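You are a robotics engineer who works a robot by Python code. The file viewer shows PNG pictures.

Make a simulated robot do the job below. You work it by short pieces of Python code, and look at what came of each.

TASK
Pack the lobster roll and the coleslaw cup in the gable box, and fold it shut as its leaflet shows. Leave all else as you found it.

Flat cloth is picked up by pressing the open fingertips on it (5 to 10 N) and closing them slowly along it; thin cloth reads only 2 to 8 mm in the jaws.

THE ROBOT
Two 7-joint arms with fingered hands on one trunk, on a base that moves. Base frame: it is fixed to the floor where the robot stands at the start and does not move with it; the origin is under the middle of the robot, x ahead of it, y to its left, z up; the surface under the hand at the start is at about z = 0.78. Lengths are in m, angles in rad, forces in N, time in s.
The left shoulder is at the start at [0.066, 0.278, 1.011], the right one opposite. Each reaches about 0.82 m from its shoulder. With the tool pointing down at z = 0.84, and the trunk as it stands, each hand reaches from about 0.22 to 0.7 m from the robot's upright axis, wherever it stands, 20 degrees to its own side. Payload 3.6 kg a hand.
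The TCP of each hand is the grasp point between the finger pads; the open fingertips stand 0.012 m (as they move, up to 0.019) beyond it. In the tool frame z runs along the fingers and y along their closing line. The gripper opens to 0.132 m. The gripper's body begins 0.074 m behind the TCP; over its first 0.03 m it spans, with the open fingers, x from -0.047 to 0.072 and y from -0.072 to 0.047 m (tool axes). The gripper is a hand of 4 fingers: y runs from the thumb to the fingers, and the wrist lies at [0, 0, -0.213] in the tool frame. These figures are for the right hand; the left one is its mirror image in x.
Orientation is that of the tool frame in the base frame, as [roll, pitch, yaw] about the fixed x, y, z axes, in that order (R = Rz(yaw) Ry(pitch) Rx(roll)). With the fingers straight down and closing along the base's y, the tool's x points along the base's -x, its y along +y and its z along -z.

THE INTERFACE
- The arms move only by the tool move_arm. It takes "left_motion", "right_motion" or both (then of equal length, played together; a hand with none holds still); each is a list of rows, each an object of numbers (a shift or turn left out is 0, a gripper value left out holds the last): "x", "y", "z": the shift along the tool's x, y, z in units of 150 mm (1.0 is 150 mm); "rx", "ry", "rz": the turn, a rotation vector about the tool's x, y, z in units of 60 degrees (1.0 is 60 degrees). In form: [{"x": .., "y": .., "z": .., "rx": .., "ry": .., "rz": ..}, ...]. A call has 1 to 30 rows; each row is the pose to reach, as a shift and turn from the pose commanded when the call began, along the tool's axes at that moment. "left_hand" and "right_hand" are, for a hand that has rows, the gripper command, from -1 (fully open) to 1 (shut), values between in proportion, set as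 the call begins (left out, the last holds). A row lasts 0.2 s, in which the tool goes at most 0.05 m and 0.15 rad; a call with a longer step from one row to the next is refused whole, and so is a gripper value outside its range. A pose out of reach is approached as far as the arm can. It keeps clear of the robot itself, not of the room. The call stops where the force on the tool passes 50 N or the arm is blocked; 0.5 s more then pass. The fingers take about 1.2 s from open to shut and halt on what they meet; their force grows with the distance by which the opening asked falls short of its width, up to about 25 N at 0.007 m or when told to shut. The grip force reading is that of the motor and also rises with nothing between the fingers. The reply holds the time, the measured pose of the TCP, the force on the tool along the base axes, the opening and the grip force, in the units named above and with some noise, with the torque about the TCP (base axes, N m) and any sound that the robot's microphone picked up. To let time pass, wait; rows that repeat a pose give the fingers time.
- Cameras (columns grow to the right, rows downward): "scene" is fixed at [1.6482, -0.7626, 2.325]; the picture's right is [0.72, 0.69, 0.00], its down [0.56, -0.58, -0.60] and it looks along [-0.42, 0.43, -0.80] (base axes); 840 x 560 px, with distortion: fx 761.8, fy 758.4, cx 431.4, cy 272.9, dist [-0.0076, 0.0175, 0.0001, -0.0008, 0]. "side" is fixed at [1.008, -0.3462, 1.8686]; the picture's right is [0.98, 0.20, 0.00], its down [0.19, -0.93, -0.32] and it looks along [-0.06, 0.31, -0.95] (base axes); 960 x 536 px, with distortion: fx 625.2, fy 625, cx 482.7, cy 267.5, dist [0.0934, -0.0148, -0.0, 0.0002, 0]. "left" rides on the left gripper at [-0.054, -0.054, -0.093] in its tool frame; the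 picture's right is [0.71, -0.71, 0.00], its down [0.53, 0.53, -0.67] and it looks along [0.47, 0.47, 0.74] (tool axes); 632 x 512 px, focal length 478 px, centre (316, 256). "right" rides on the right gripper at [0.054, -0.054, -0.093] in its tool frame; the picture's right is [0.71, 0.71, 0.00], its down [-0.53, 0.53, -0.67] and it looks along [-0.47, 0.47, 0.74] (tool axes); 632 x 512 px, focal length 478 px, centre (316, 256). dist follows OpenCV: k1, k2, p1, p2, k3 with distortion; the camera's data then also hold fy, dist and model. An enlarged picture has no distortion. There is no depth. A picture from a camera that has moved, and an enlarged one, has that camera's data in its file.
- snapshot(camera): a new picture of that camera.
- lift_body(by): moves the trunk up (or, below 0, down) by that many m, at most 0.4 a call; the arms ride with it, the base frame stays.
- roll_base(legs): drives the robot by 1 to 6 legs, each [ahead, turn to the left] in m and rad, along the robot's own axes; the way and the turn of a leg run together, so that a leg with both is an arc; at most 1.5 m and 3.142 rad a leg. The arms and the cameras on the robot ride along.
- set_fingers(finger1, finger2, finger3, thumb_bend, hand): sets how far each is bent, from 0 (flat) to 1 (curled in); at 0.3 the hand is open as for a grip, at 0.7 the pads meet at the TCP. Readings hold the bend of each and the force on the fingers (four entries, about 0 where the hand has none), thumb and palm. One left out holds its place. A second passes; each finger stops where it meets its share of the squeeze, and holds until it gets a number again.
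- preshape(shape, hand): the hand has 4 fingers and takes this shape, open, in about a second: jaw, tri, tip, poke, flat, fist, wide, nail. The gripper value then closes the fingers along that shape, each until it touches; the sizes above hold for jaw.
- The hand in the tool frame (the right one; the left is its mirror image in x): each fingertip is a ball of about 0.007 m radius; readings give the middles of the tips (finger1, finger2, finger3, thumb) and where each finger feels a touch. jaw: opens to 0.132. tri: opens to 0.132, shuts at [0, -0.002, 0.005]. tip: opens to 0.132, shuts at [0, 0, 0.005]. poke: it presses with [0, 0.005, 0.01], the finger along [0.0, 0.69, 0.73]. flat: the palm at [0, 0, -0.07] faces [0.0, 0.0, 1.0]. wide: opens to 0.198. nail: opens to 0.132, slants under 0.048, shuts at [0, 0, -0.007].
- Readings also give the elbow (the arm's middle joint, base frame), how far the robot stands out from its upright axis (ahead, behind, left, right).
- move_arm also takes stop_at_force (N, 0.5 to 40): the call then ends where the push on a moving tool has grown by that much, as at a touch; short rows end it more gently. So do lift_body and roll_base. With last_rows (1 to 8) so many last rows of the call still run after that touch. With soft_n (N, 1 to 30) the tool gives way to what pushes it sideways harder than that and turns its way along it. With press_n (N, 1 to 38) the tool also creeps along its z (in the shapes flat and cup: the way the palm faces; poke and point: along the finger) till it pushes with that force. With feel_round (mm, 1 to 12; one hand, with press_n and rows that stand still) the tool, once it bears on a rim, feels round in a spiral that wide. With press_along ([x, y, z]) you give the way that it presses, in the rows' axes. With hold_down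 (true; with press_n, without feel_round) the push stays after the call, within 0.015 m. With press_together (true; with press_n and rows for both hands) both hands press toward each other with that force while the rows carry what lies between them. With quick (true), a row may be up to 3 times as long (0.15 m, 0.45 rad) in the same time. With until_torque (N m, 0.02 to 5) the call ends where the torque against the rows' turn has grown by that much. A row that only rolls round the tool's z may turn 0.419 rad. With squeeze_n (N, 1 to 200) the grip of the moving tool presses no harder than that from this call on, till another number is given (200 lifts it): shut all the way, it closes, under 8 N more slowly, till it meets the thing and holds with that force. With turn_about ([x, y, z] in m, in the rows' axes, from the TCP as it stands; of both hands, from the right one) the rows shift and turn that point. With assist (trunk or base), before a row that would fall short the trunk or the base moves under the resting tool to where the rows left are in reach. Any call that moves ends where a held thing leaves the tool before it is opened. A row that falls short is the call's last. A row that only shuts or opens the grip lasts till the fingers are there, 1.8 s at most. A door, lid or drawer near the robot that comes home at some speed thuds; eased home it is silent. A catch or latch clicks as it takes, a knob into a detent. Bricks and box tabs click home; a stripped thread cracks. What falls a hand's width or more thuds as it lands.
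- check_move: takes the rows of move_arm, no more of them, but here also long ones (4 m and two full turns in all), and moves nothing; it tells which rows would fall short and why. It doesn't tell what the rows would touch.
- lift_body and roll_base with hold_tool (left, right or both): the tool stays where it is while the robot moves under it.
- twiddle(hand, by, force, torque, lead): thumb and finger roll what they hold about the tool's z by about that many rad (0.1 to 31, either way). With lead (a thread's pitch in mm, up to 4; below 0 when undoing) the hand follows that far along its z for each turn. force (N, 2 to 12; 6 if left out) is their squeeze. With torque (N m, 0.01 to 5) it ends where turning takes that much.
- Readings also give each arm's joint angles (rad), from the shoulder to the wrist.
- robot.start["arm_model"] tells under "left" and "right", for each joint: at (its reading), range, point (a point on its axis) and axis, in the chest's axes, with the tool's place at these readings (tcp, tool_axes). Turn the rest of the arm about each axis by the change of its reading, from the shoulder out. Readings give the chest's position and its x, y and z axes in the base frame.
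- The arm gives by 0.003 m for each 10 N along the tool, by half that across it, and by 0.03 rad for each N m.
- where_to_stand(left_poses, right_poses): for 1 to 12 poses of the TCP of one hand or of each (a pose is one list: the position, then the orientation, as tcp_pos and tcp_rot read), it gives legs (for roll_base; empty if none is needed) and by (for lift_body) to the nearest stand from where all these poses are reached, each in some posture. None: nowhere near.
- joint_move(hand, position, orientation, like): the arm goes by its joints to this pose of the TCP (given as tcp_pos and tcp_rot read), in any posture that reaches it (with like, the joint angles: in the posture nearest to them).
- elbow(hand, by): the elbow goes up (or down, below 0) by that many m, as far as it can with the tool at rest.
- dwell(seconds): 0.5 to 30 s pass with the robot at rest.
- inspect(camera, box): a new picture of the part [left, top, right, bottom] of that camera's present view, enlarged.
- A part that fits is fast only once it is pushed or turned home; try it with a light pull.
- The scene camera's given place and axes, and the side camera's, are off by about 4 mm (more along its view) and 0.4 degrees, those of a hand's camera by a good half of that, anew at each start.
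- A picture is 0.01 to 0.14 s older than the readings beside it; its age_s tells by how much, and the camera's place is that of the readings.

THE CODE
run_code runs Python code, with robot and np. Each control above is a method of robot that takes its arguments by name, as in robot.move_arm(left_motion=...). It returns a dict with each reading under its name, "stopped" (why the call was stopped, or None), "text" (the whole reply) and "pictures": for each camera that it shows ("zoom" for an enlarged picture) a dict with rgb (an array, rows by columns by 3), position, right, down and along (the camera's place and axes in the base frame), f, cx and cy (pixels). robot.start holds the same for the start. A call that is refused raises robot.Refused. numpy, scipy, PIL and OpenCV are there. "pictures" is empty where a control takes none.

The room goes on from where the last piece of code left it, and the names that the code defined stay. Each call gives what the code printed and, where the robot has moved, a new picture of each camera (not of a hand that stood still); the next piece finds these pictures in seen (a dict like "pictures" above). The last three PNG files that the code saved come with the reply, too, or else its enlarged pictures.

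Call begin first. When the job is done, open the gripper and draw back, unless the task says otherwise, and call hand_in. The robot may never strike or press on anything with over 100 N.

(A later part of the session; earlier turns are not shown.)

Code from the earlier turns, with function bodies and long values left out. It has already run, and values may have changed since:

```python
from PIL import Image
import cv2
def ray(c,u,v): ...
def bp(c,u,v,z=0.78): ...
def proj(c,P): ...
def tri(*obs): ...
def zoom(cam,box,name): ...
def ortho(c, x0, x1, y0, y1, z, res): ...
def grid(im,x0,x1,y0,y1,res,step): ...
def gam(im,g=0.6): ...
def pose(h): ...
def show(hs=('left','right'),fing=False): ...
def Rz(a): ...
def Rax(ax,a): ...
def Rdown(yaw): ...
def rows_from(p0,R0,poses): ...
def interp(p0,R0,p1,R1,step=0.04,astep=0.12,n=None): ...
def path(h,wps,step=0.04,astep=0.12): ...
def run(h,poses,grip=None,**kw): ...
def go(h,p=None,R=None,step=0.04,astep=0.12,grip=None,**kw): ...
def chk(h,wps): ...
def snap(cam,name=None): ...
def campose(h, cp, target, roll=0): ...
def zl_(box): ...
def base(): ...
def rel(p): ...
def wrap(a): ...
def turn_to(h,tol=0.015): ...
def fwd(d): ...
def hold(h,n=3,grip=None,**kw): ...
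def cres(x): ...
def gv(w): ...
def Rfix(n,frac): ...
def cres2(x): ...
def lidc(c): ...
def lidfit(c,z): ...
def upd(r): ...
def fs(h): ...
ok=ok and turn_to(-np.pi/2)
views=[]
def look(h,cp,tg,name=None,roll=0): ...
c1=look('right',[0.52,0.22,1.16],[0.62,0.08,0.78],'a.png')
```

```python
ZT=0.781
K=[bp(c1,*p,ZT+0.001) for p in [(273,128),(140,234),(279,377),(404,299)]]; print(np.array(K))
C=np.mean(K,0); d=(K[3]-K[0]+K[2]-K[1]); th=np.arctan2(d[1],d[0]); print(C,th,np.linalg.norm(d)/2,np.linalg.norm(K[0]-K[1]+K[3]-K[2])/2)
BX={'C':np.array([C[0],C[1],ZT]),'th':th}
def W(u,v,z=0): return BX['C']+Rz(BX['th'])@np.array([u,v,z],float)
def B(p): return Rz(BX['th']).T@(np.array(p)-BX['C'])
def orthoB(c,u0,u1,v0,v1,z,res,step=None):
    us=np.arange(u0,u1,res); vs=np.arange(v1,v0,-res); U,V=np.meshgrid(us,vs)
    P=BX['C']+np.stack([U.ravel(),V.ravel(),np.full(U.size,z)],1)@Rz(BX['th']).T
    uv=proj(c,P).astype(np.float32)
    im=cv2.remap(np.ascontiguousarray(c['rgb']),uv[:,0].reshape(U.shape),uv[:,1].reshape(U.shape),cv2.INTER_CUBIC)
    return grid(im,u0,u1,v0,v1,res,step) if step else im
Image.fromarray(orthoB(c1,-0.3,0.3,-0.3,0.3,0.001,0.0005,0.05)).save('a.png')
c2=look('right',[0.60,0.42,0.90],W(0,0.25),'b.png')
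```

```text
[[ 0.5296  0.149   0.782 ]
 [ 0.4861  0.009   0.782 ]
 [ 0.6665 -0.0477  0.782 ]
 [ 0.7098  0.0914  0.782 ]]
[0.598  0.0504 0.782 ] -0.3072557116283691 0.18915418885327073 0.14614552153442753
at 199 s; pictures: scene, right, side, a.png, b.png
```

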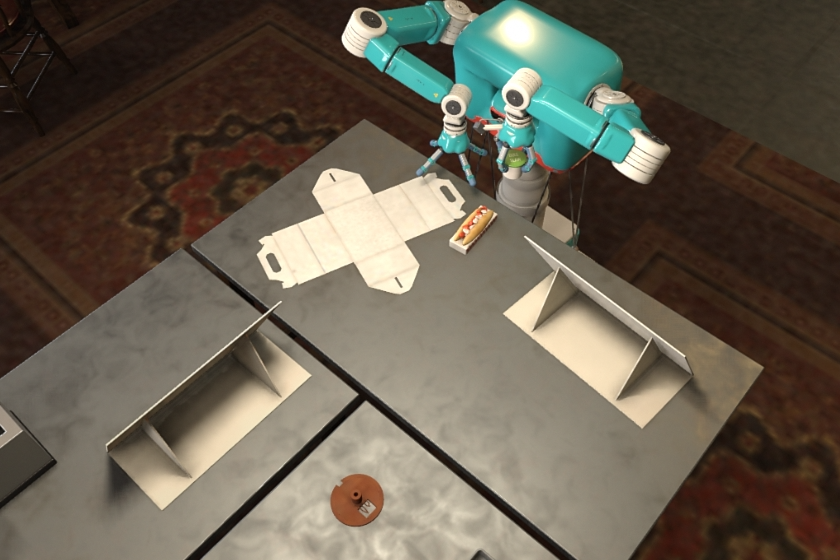

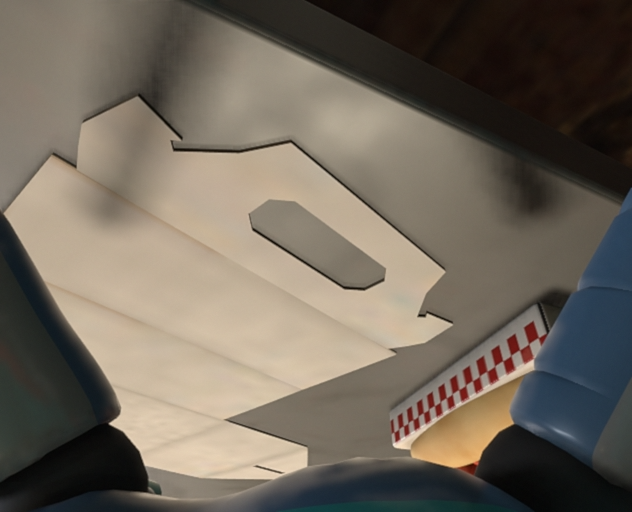

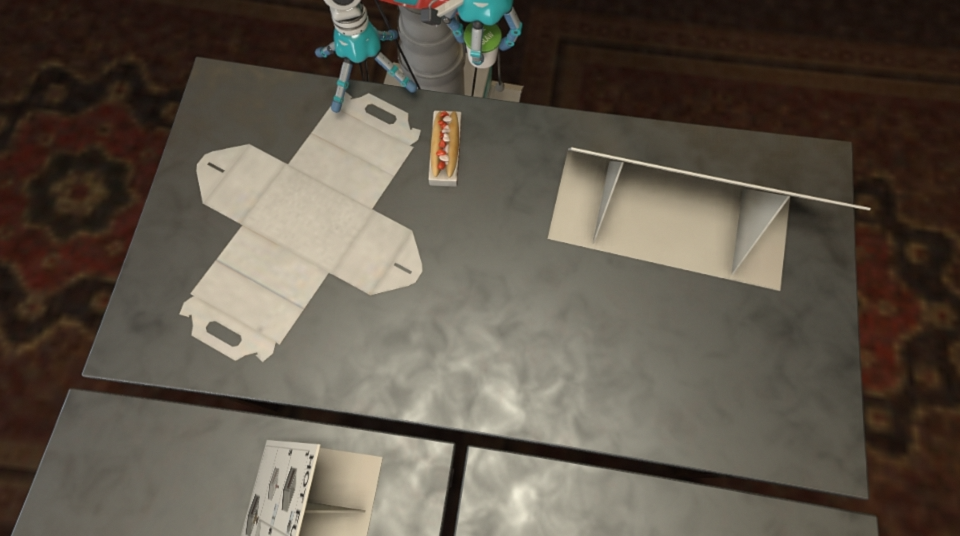

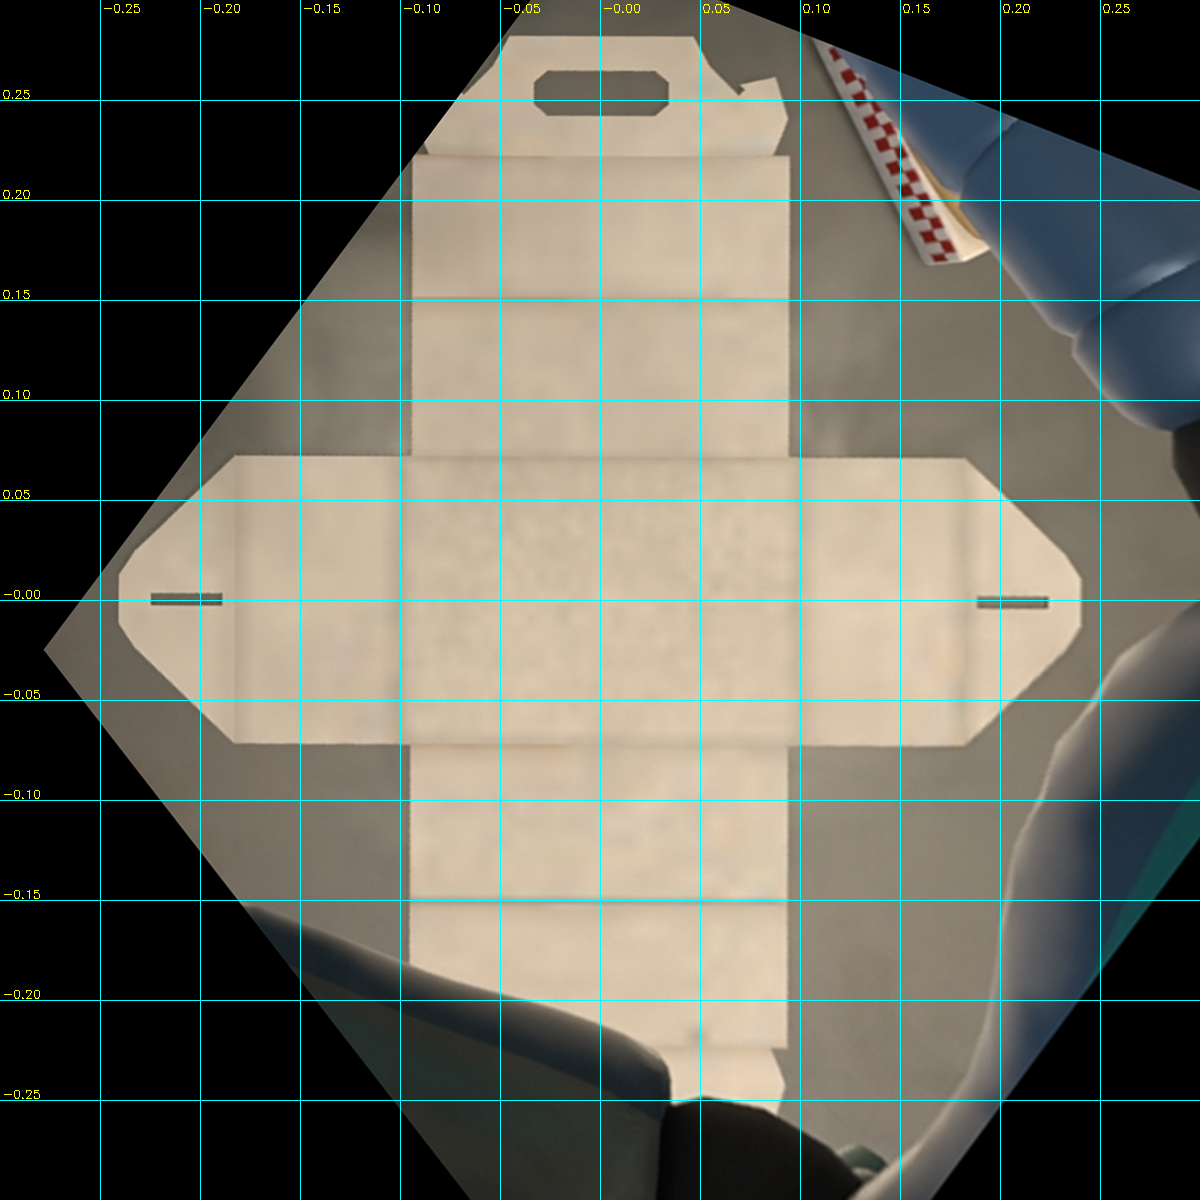

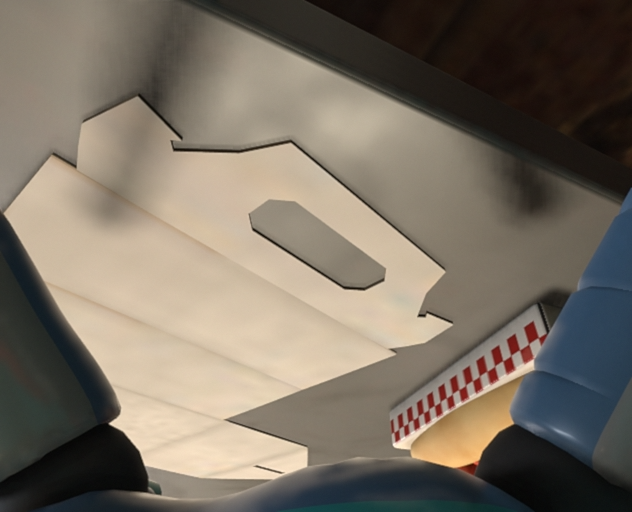

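```python
z=zoom('right',[120,70,320,230],'a.png')
go('right',[0.45,0.30,1.0],Rdown(-np.pi/2))
upd(robot.preshape(shape='jaw',hand='right'))
tc=W(0.052,-0.030); print(tc)
go('left',[0.75,0.15,0.98],step=0.02)
go('left',[tc[0],tc[1],0.88],step=0.02)
go('left',[tc[0],tc[1],0.836],step=0.01); fs('left'); show()
```

```text
[0.6385 0.0061 0.781 ]
off by 0.0787  the tool's z of: [2.094, -3.84]
trunk travel left (down, up): [-0.302, 0.374]
robot x, y, heading: [0.6763, 0.6529, -1.572]
stands out: [0.671, 0.259, 0.354, 0.557]
chest position: [0.6769, 0.6316, 1.0246]
chest axes: [[-0.0033, -0.9955, -0.0948], [1.0, -0.0033, 0.0002], [-0.0005, -0.0948, 0.9955]]
off by 0.1067 about the tool's z of: [2.094, 0.0]
trunk travel left (down, up): [-0.302, 0.374]
robot x, y, heading: [0.6763, 0.6529, -1.572]
stands out: [0.671, 0.259, 0.355, 0.557]
chest position: [0.6771, 0.6316, 1.0246]
chest axes: [[-0.0033, -0.9955, -0.0948], [1.0, -0.0033, 0.0], [-0.0003, -0.0948, 0.9955]]
    left w 0.051 ff [3.9, 3.9, 3.4, 0.1, 3.8, 0.0] touch [[-0.0269, -0.0005, 0.0038], [-0.0003, 0.026, 0.0047], [0.0263, 0.0002, 0.005], [0.0, -0.0272, 0.0045]] F [0.7, -0.1, -1.1]
t 208.4 stopped None base [0.6763, 0.6529, -1.572] chest [0.6771, 0.6316, 1.0246]
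  left p [0.679, 0.0601, 0.9186] rot [3.14, -0.004, 1.581] F [0.7, -0.1, -1.1] w 0.051 gf 5.1 elb [0.828, 0.3066, 1.0967]
  right p [0.4509, 0.298, 0.9998] rot [-3.14, 0.0, 1.569] F [-0.4, 0.0, 0.4] w 0.1319 gf 0.1 elb [0.1899, 0.4188, 1.1958]
at 208 s; pictures: scene, right, left, side, a.png
```

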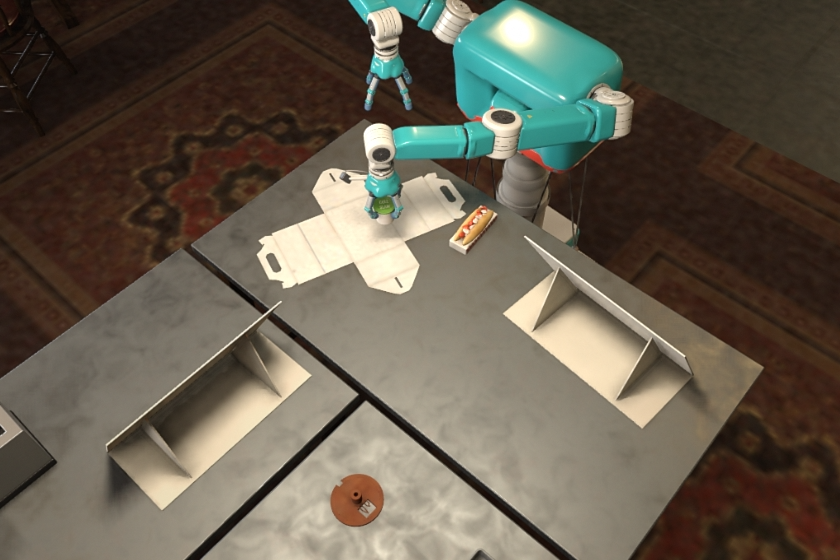

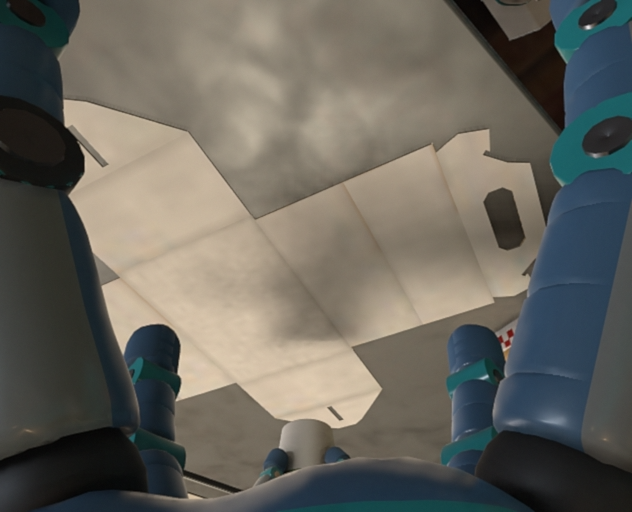

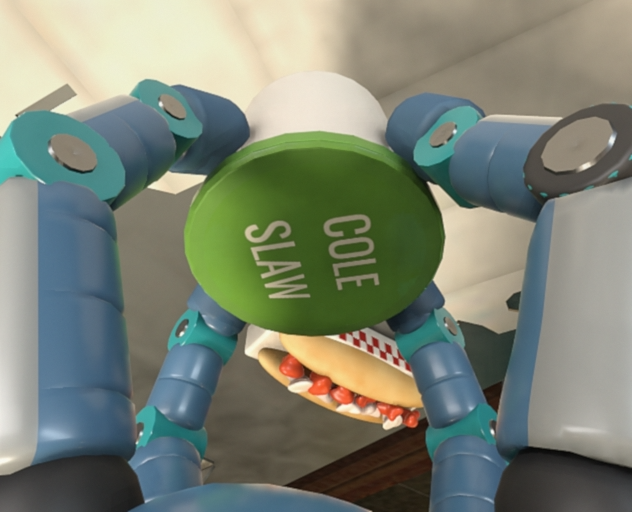

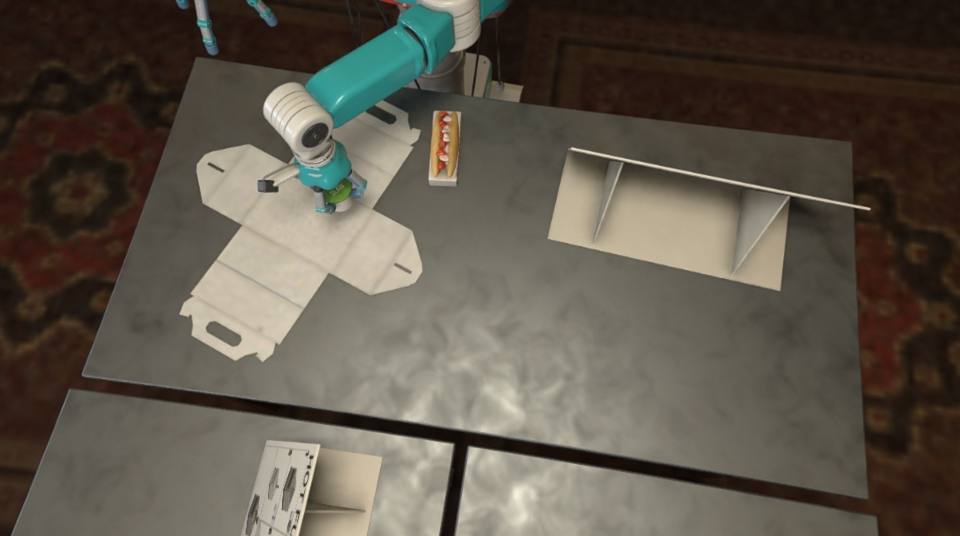

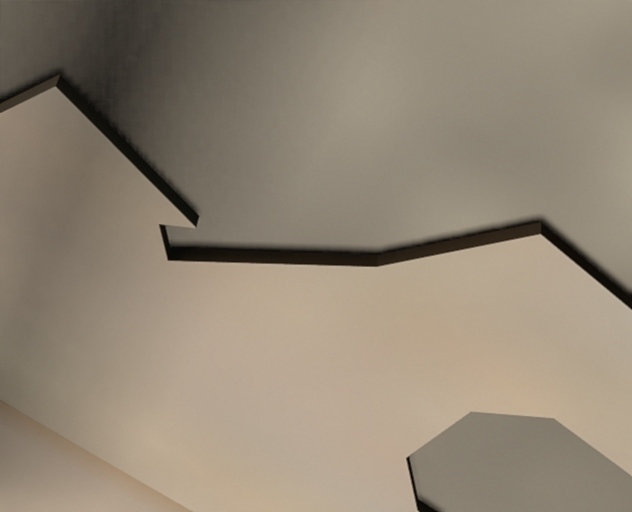

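```python
go('left',[0.70,0.10,0.92],step=0.02)
fwd(0.07); show()
chk('left',[(np.array([tc[0],tc[1],0.88]),pose('left')[1]),(np.array([tc[0],tc[1],0.82]),pose('left')[1])])
z=zoom('scene',[440,120,620,260],'a.png')
```

```text
t 211.2 stopped None base [0.677, 0.5795, -1.576] chest [0.6767, 0.5601, 1.025]
  left p [0.6983, 0.0281, 0.9189] rot [3.139, -0.004, 1.58] F [0.5, 0.1, -0.8] w 0.0511 gf 5.0 elb [0.9183, 0.2128, 1.1091]
  right p [0.4491, 0.2299, 0.9995] rot [-3.138, 0.0, 1.566] F [-0.3, -0.1, -0.3] w 0.1319 gf 0.1 elb [0.186, 0.3481, 1.1989]
left hand would fall short: row 1, 2 (row 1: the arm would meet the robot's body; short by 0.007 m and 0.0 rad; the last pose is in reach with the trunk moved by -0.05 m; with assist the robot looks for a place from which the rows are in reach)
left fingertips at the last pose, as now bent (base frame): [[0.64, -0.023, 0.817], [0.67, 0.008, 0.816], [0.639, 0.037, 0.816], [0.608, 0.007, 0.816]]
at 211 s; pictures: scene, right, left, side, a.png
```

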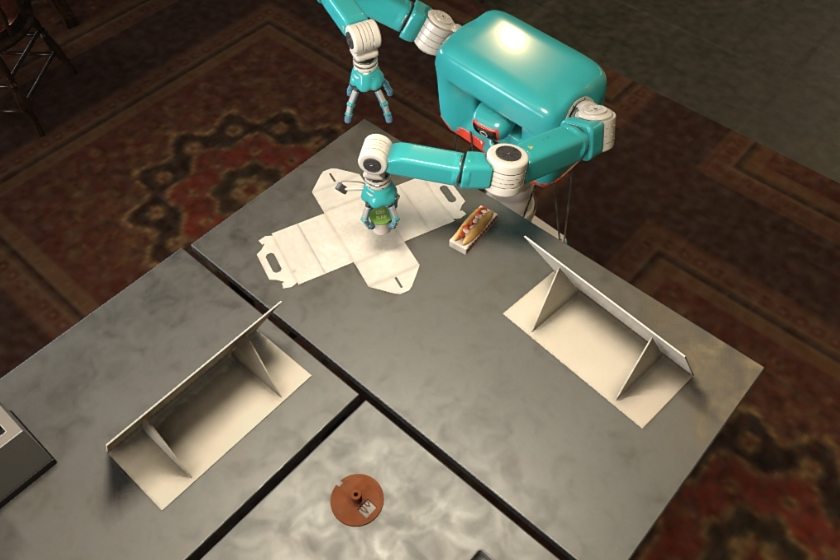

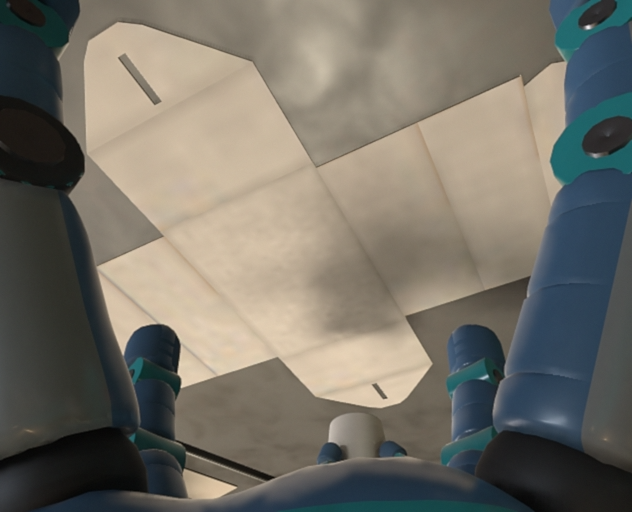

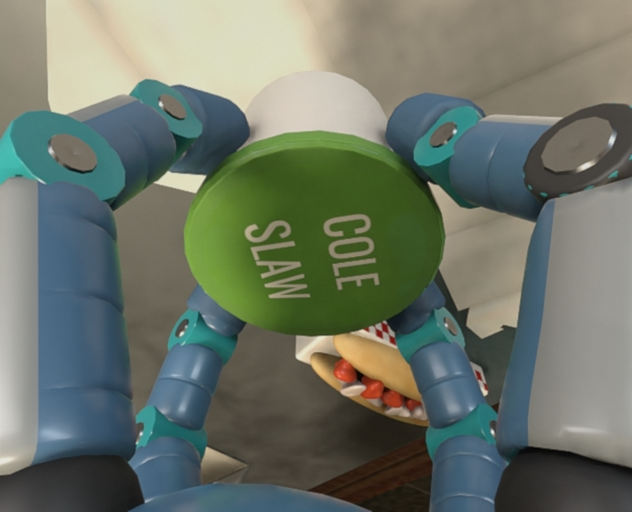

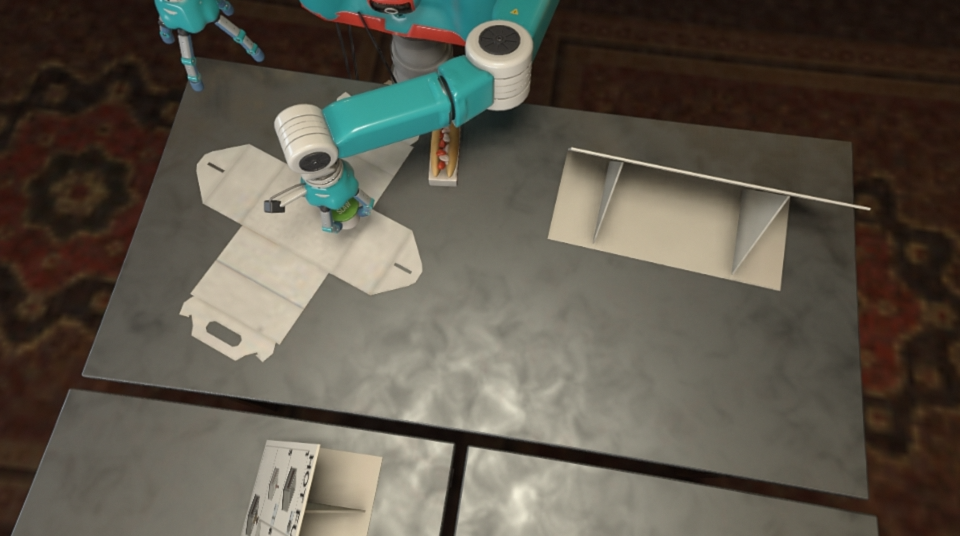

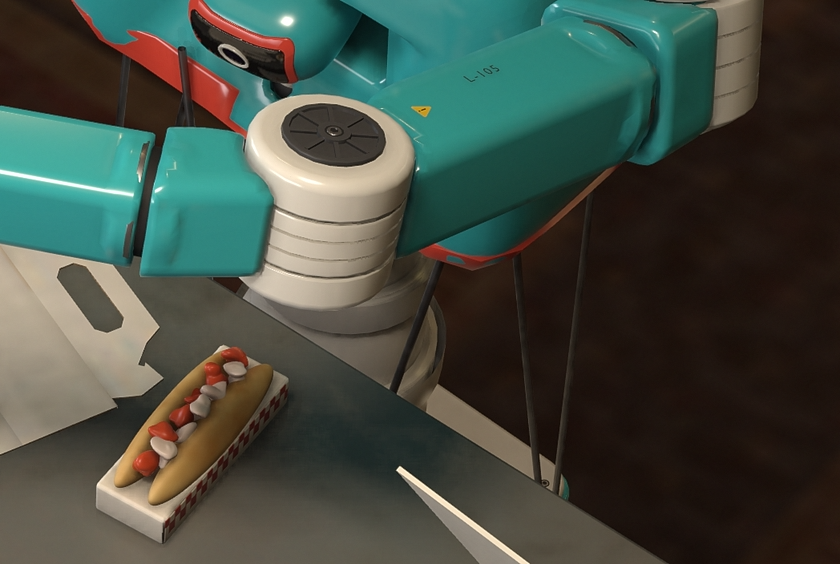

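```python
upd(robot.lift_body(by=-0.025,hold_tool='both')); show()
tc=W(0.058,-0.029)
R=pose('left')[1]
chk('left',[(np.array([tc[0]+0.02,tc[1]+0.01,0.86]),R),(np.array([tc[0],tc[1],0.84]),R),(np.array([tc[0],tc[1],0.82]),R)])
chk('left',[(np.array([tc[0],tc[1],0.82]),R),(np.array([tc[0],tc[1],0.86]),R)])
```

```text
t 212.3 stopped None base [0.677, 0.5798, -1.576] chest [0.677, 0.5564, 0.9993]
  left p [0.6984, 0.0305, 0.921] rot [3.139, -0.002, 1.582] F [-0.3, -0.1, -0.7] w 0.0511 gf 5.0 elb [0.9206, 0.2098, 1.0926]
  right p [0.4502, 0.2304, 1.0001] rot [-3.14, 0.0, 1.566] F [-0.3, 0.4, -0.2] w 0.1319 gf 0.0 elb [0.1888, 0.3508, 1.1779]
every row is in reach
left fingertips at the last pose, as now bent (base frame): [[0.646, -0.026, 0.815], [0.676, 0.005, 0.814], [0.645, 0.035, 0.814], [0.614, 0.004, 0.814]]
every row is in reach
left fingertips at the last pose, as now bent (base frame): [[0.646, -0.026, 0.855], [0.676, 0.005, 0.854], [0.645, 0.035, 0.854], [0.614, 0.004, 0.854]]
at 212 s; pictures: scene, side
```

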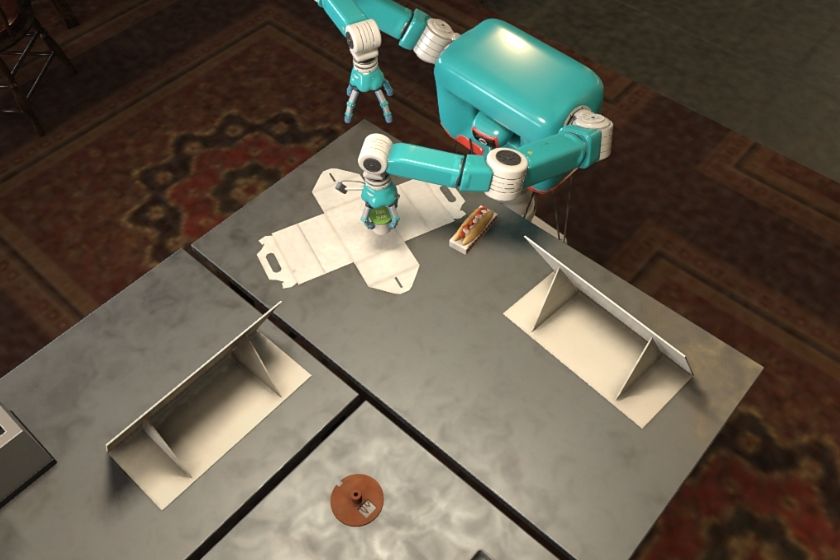

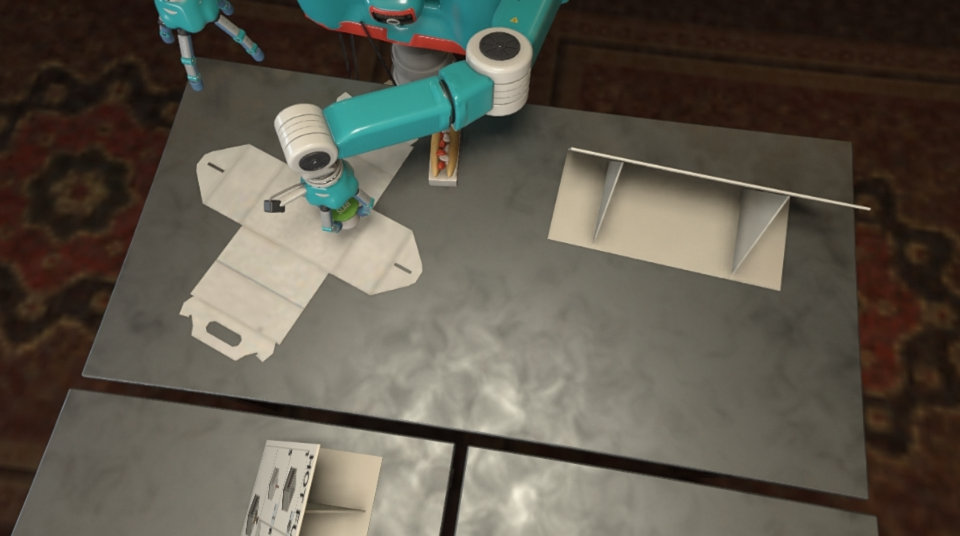

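```python
go('left',[tc[0]+0.02,tc[1]+0.01,0.86],step=0.02)
go('left',[tc[0],tc[1],0.835],step=0.01)
r=go('left',[tc[0],tc[1],0.812],step=0.002,stop_at_force=1.5); show('left'); fs('left')
if r['stopped']:
    hold('left',3,grip=gv(0.09))
    go('left',[tc[0]+0.004,tc[1]+0.002,0.865],step=0.01)
    go('left',[0.76,0.10,0.93],step=0.03)
show('left')
```

```text
off by 0.0041 about the tool's z of: [2.094, -3.665]
trunk travel left (down, up): [-0.277, 0.398]
robot x, y, heading: [0.677, 0.5798, -1.576]
stands out: [0.658, 0.261, 0.355, 0.554]
chest position: [0.6771, 0.5566, 0.9994]
chest axes: [[-0.005, -0.9934, -0.1148], [1.0, -0.005, 0.0], [-0.0006, -0.1148, 0.9934]]
STOPPED stopped in row 10 (left hand): the force on the tool changed by as much as was asked; the commanded pose now lies on the row's line, as far along as the tool got
t 218.1 stopped stopped in row 10 (left hand): the force on the tool changed by as much as was asked; the commanded pose now lies on the row's line, as far along as the tool got base [0.677, 0.5798, -1.576] chest [0.6771, 0.5566, 0.9994]
  left p [0.6459, 0.0027, 0.8226] rot [3.139, -0.004, 1.58] F [-0.1, -0.4, -0.8] w 0.051 gf 5.1 elb [0.8321, 0.2262, 1.0363]
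    left w 0.051 ff [3.7, 3.7, 3.4, 0.0, 3.7, 0.0] touch [[-0.027, -0.0001, 0.0043], [0.0014, 0.0259, 0.0042], [0.0255, 0.0001, 0.0045], [-0.0002, -0.0272, 0.0039]] F [-0.1, -0.4, -0.8]
t 223.2 stopped None base [0.677, 0.5798, -1.576] chest [0.6769, 0.5566, 0.9994]
  left p [0.7602, 0.1, 0.9283] rot [3.139, -0.002, 1.58] F [0.4, -0.8, -0.4] w 0.0887 gf 0.0 elb [1.0202, 0.2239, 1.1073]
at 223 s; pictures: scene, left, side
```

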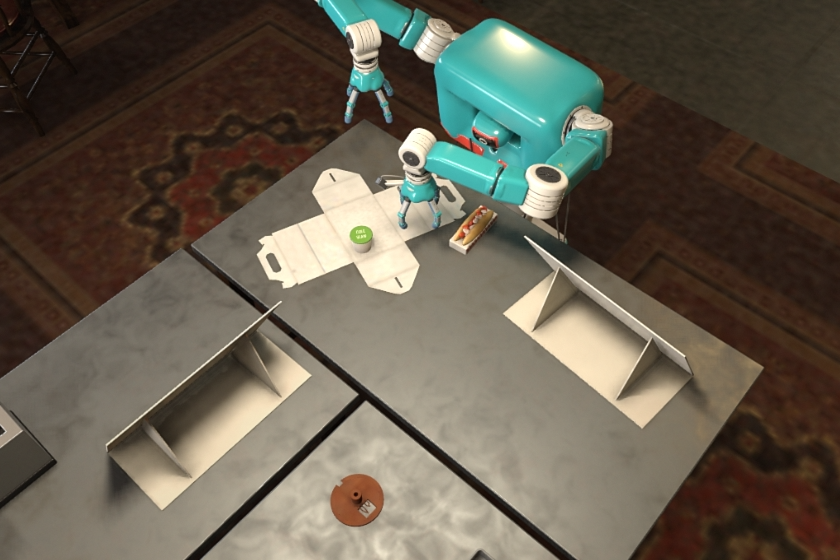

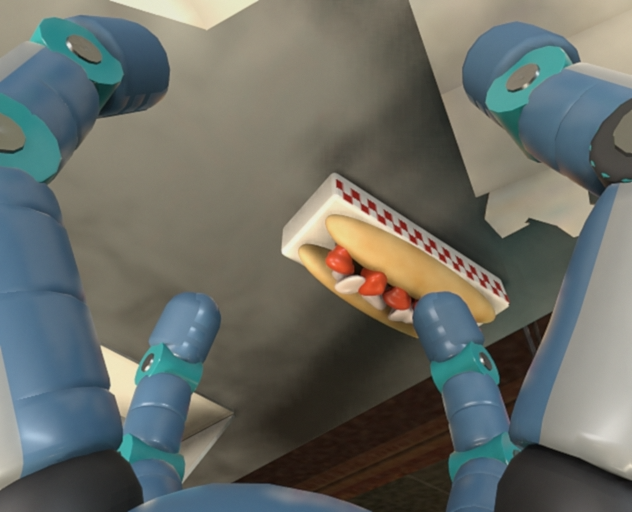

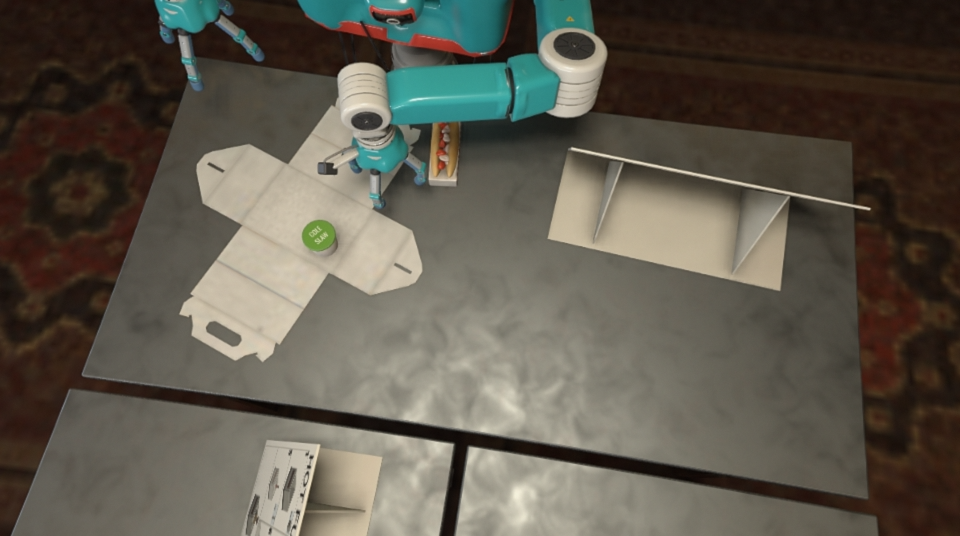

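```python
upd(robot.preshape(shape='wide',hand='left'))
ra=snap('left'); za=zoom('left',[270,150,530,360],'a.png')
go('left',[0.81,0.20,0.95],Rdown(-np.pi/2)); rb=snap('left'); 
Image.fromarray(rb['rgb']).resize((1264,1024),Image.LANCZOS).save('b.png')
show()
```

```text
t 225.6 stopped None base [0.677, 0.5798, -1.576] chest [0.6769, 0.5567, 0.9994]
  left p [0.8078, 0.1999, 0.9509] rot [3.14, 0.001, 1.57] F [0.1, -0.4, 0.9] w 0.1948 gf 0.1 elb [1.0905, 0.2525, 1.1283]
  right p [0.4478, 0.2298, 0.9992] rot [-3.14, 0.0, 1.566] F [-0.9, 0.0, 0.3] w 0.1319 gf 0.1 elb [0.1888, 0.3508, 1.1779]
at 226 s; pictures: scene, left, side, a.png, b.png
```

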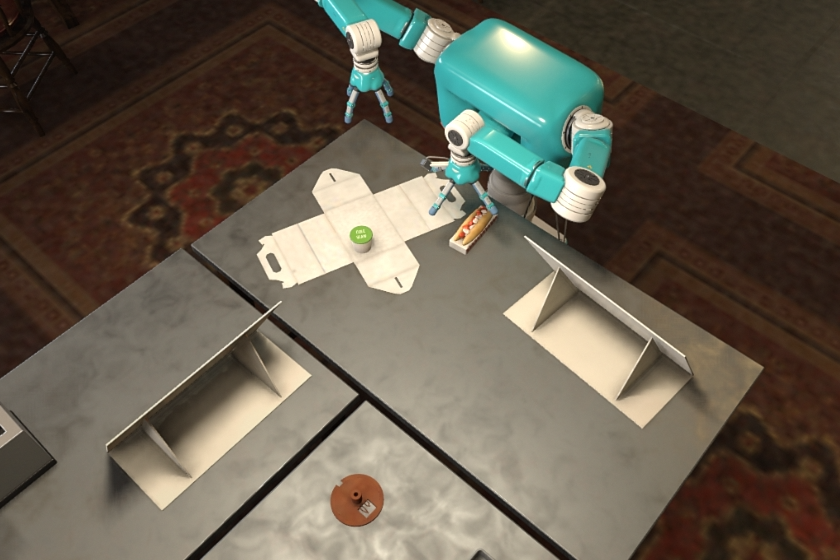

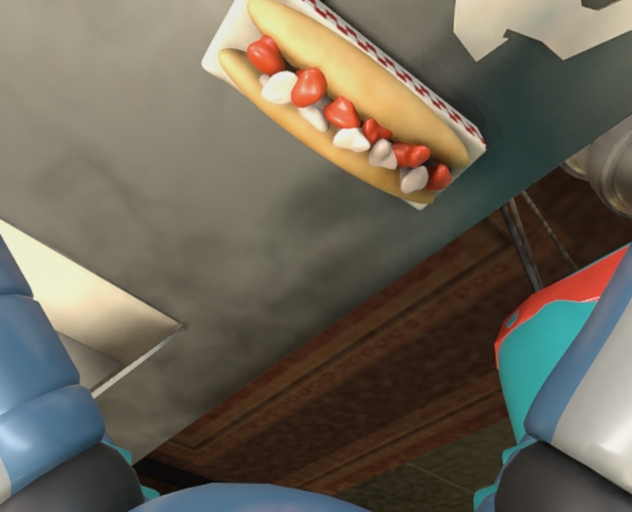

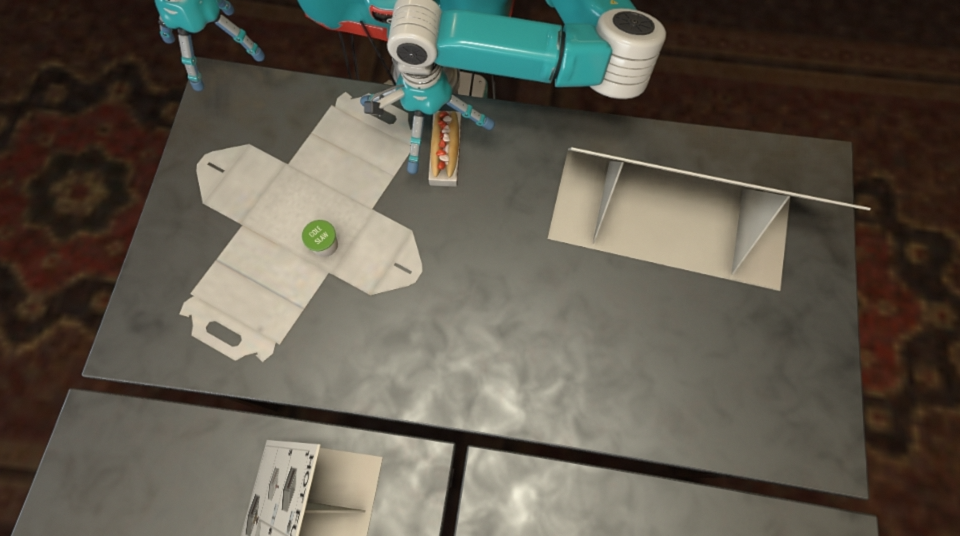

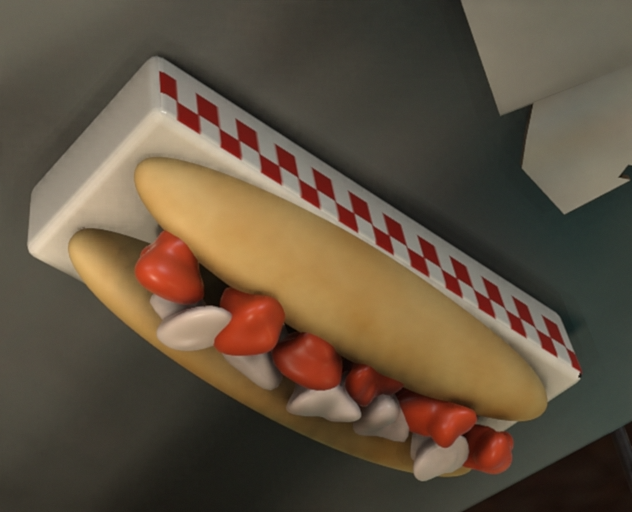

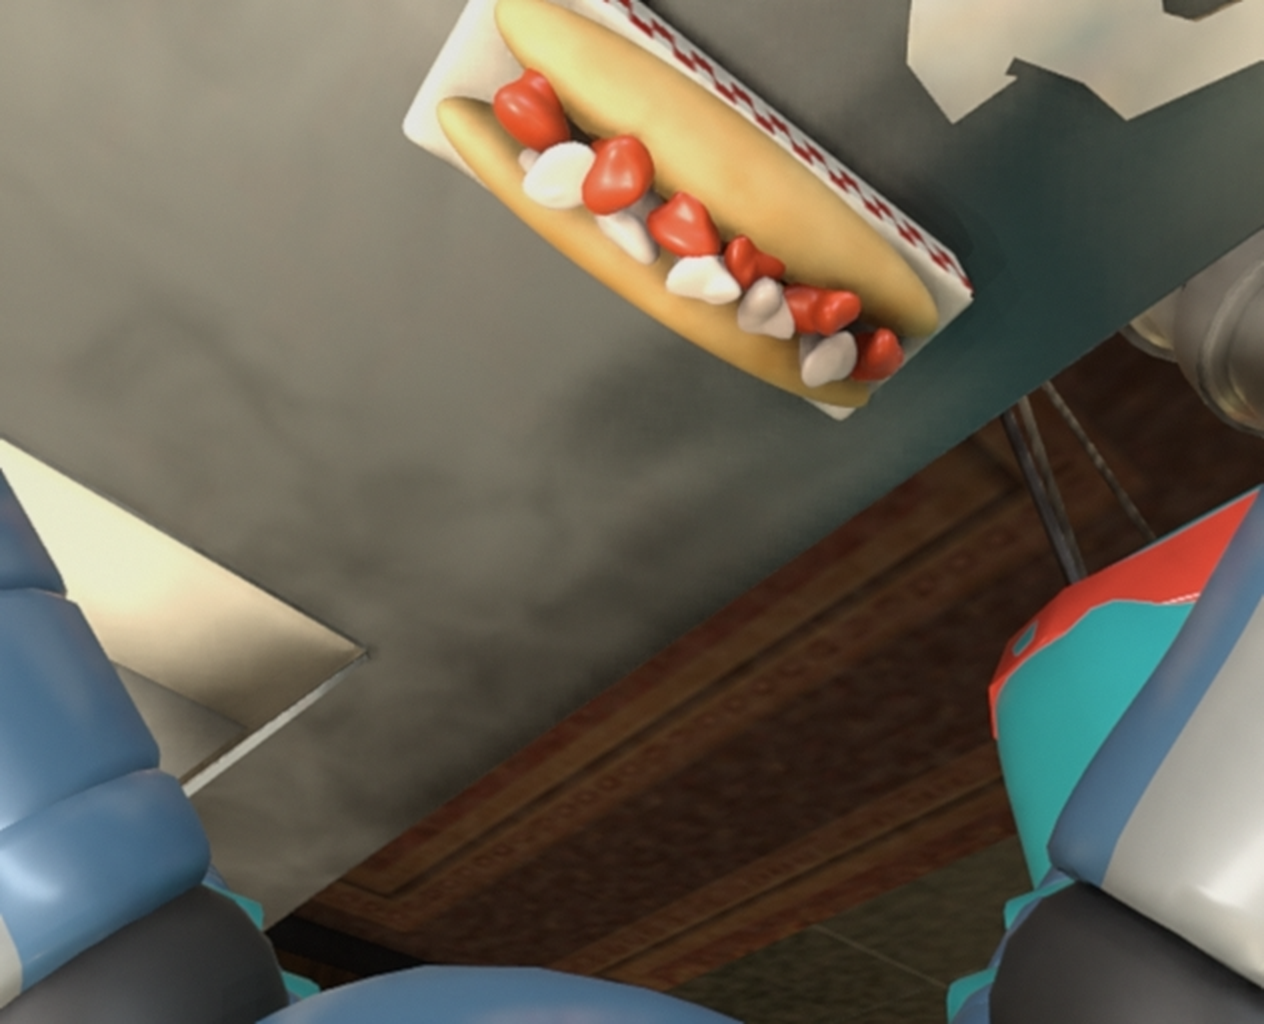

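```python
print('top far-left',tri((za,28,250),(rb,402/2,130/2)))
print('top near-right',tri((za,581,375),(rb,973/2,296/2)))
print('meat',tri((za,193,328),(rb,560/2,177/2)))
print('bottom',bp(za,157,56,ZT),bp(za,30,190,ZT),bp(za,560,317,ZT))
for zz in (0.803,0.806):
    Q=np.array([bp(za,165,113,zz),bp(za,28,250,zz),bp(rb,842/2,420/2,zz),bp(rb,973/2,296/2,zz)]); print(Q,Q.mean(0),np.linalg.norm(Q[1]-Q[0]),np.linalg.norm(Q[3]-Q[0]),np.linalg.norm(Q[3]-Q[2]))
Image.fromarray(grid(ortho(rb,0.72,0.92,0.13,0.37,0.805,0.0003),0.72,0.92,0.13,0.37,0.0003,0.02)).save('a.png')
```

```text
top far-left (array([0.8535, 0.167 , 0.8093]), [0.0002, 0.0002])
top near-right (array([0.7802, 0.3037, 0.8091]), [0.0001, 0.0001])
meat (array([0.8265, 0.1956, 0.8346]), [0.0004, 0.0004])
bottom [0.805  0.1623 0.781 ] [0.8572 0.169  0.781 ] [0.7816 0.3104 0.781 ]
[[0.805  0.1641 0.803 ]
 [0.8581 0.1706 0.803 ]
 [0.8325 0.3167 0.803 ]
 [0.7807 0.3078 0.803 ]] [0.8191 0.2398 0.803 ] 0.05347136594214628 0.14577152206701766 0.052548546744206885
[[0.8037 0.1625 0.806 ]
 [0.856  0.1689 0.806 ]
 [0.8315 0.3146 0.806 ]
 [0.7804 0.3058 0.806 ]] [0.8179 0.2379 0.806 ] 0.05273888147718538 0.14520424850022454 0.051890318601273196
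at 226 s; pictures: a.png
```

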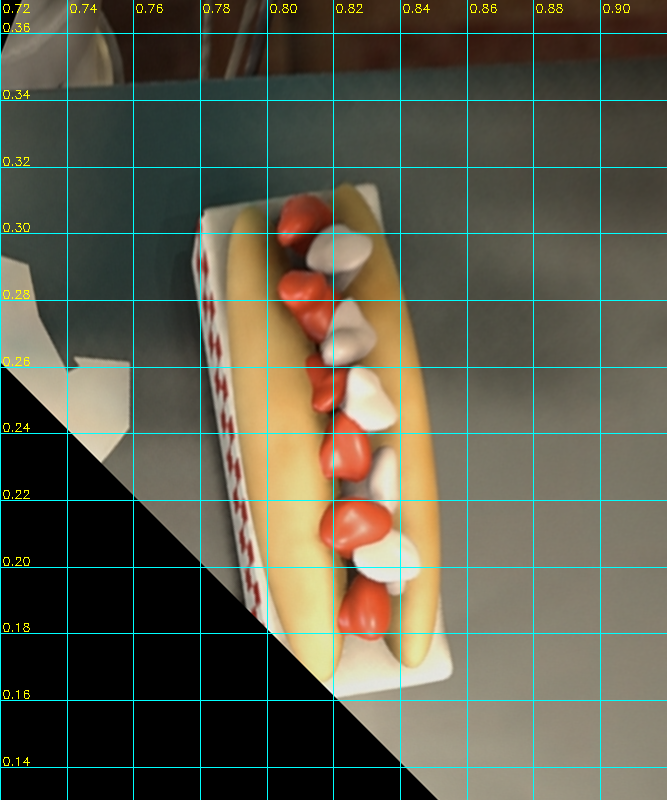

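```python
rc=np.array([0.817,0.237]); Rg=Rdown(np.radians(-80.5)); Rp=Rdown(BX['th']); tr=W(-0.005,0.034)
chk('left',[(np.array([*rc,0.88]),Rg),(np.array([*rc,0.802]),Rg),(np.array([*rc,0.87]),Rg),(np.array([0.68,0.16,0.86]),Rp),(np.array([tr[0],tr[1],0.85]),Rp),(np.array([tr[0],tr[1],0.802]),Rp)])
upd(robot.preshape(shape='jaw',hand='left'))
upd(robot.set_fingers(finger1=0.12,finger3=0.12,finger2=0.44,thumb_bend=0.44,hand='left'))
go('left',[*rc,0.87],Rg,step=0.02); show('left',True)
```

```text
every row is in reach
left fingertips at the last pose, as now bent (base frame): [[0.704, 0.054, 0.82], [0.636, 0.184, 0.82], [0.506, 0.117, 0.82], [0.574, -0.014, 0.82]]
t 229.3 stopped None base [0.677, 0.5798, -1.576] chest [0.6763, 0.5586, 1.0021]
  left p [0.818, 0.2365, 0.8704] rot [-3.14, 0.001, 1.737] F [-0.3, 0.9, 0.0] w 0.0728 gf 0.1 elb [1.1065, 0.2534, 1.0945]
    bend [0.34, 0.34, 0.35, 0.36] ff [0.1, 0.0, 0.1, 0.1, 0.0, 0.0] tips [[-0.0635, 0.0003, 0.0098], [0.0002, 0.0628, 0.0094], [0.0617, 0.0002, 0.0104], [-0.0001, -0.0607, 0.0074]] q [1.74, 0.997, -1.267, 2.246, -1.33, 1.506, 0.22]
at 229 s; pictures: scene, left, side
```

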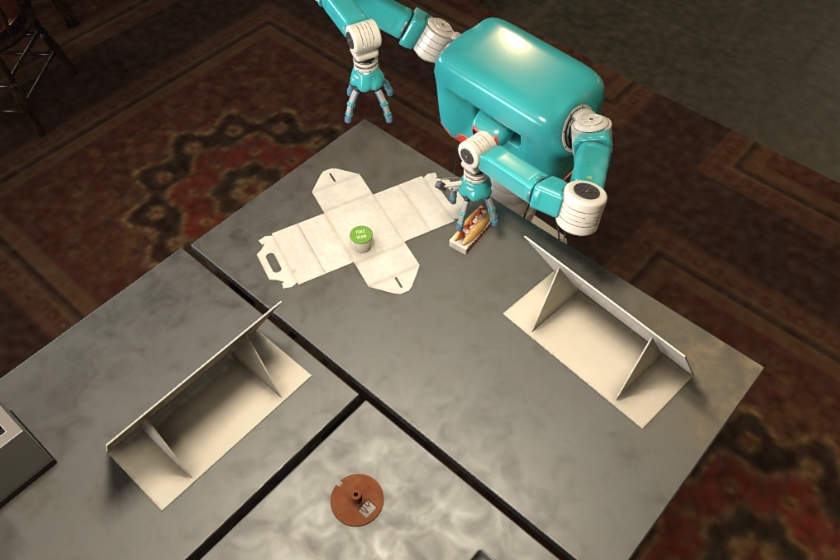

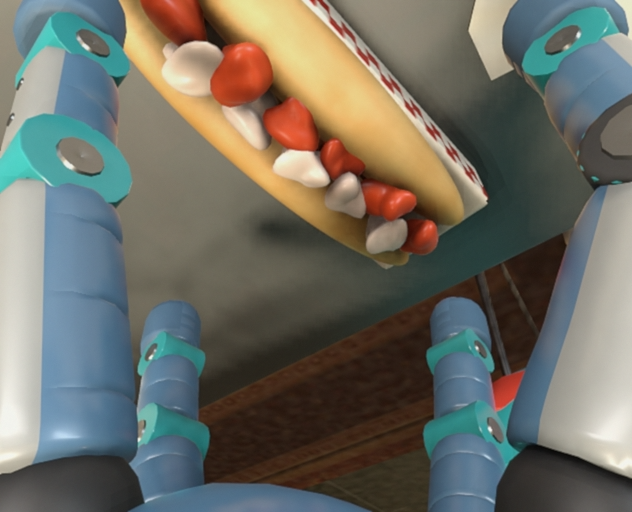

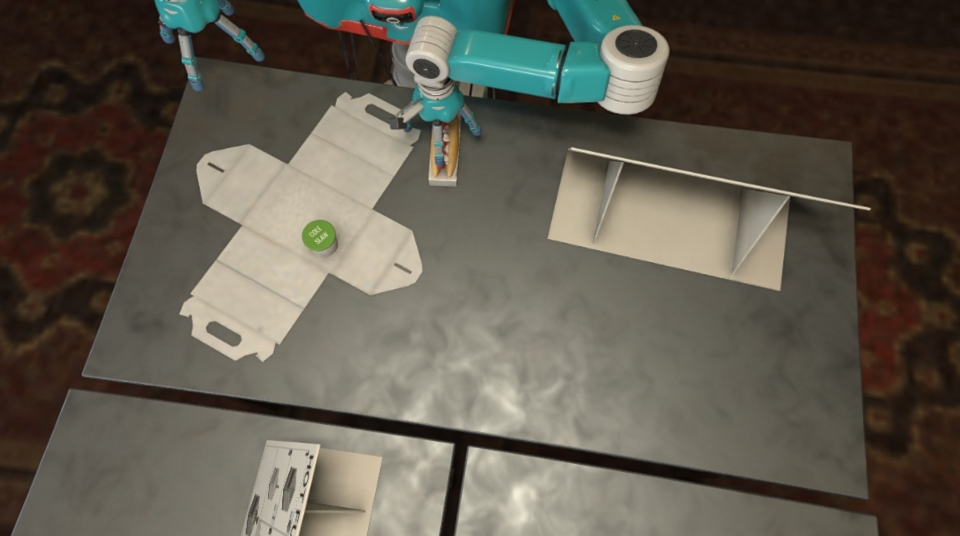

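```python
r=upd(robot.set_fingers(finger1=0.12,finger3=0.12,finger2=0.44,thumb_bend=0.44,hand='left')); print(r['text'][:600])
r=upd(robot.set_fingers(finger1=0.12,finger3=0.12,hand='left')); show('left',True)
r=upd(robot.dwell(seconds=1)); show('left',True)
```

```text
time_s: 230.6
left_tcp_pos: [0.8173, 0.2378, 0.8699]
left_tcp_rot: [-3.14, 0.001, 1.737]
left_contact_force: [-0.2, -0.2, 0.5]
left_mean force: [-0.05, 0.04, 0.29]
left_moment: [0.01, 0.02, 0.02]
left_grip_width: 0.075
left_grip_force: 0.0
left_shape: fingers
left_bend: [0.31, 0.32, 0.31, 0.36]
left_finger forces: [0.1, 0.0, 0.1, 0.0, 0.1, 0.0]
left_fingertips: [[-0.0697, -0.0006, 0.0072], [0.0006, 0.0688, 0.0067], [0.0702, 0.0002, 0.0078], [-0.0005, -0.056, 0.0056]]
left_joint angles: [1.74, 1.0, -1.265, 2.246, -1.33, 1.508, 0.216]
left_elbow: [1.106, 0.2495, 1.095]
right_tcp_pos: [0.448, 0.2
t 231.9 stopped None base [0.677, 0.5798, -1.576] chest [0.6764, 0.5586, 1.0021]
  left p [0.8173, 0.2379, 0.8699] rot [-3.14, 0.001, 1.737] F [0.5, -0.1, 0.9] w 0.0798 gf 0.1 elb [1.106, 0.2495, 1.095]
    bend [0.26, 0.33, 0.27, 0.35] ff [0.1, 0.0, 0.1, 0.0, 0.1, 0.1] tips [[-0.0763, 0.0, 0.0037], [0.0, 0.0687, 0.0051], [0.0759, 0.0, 0.0038], [-0.0005, -0.0555, 0.0058]] q [1.74, 1.0, -1.265, 2.246, -1.33, 1.508, 0.216]
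t 232.9 stopped None base [0.677, 0.5798, -1.576] chest [0.6764, 0.5586, 1.0021]
  left p [0.8173, 0.2378, 0.8699] rot [-3.14, 0.001, 1.737] F [0.0, -0.4, 0.5] w 0.0831 gf 0.0 elb [1.106, 0.2495, 1.095]
    bend [0.21, 0.35, 0.16, 0.35] ff [0.0, 0.1, 0.0, 0.1, 0.0, 0.0] tips [[-0.0812, 0.0003, 0.0015], [0.0007, 0.064, 0.0073], [0.0855, -0.0001, -0.0012], [-0.0005, -0.0555, 0.0058]] q [1.74, 1.0, -1.265, 2.246, -1.33, 1.508, 0.216]
at 233 s; pictures: scene, left, side
```

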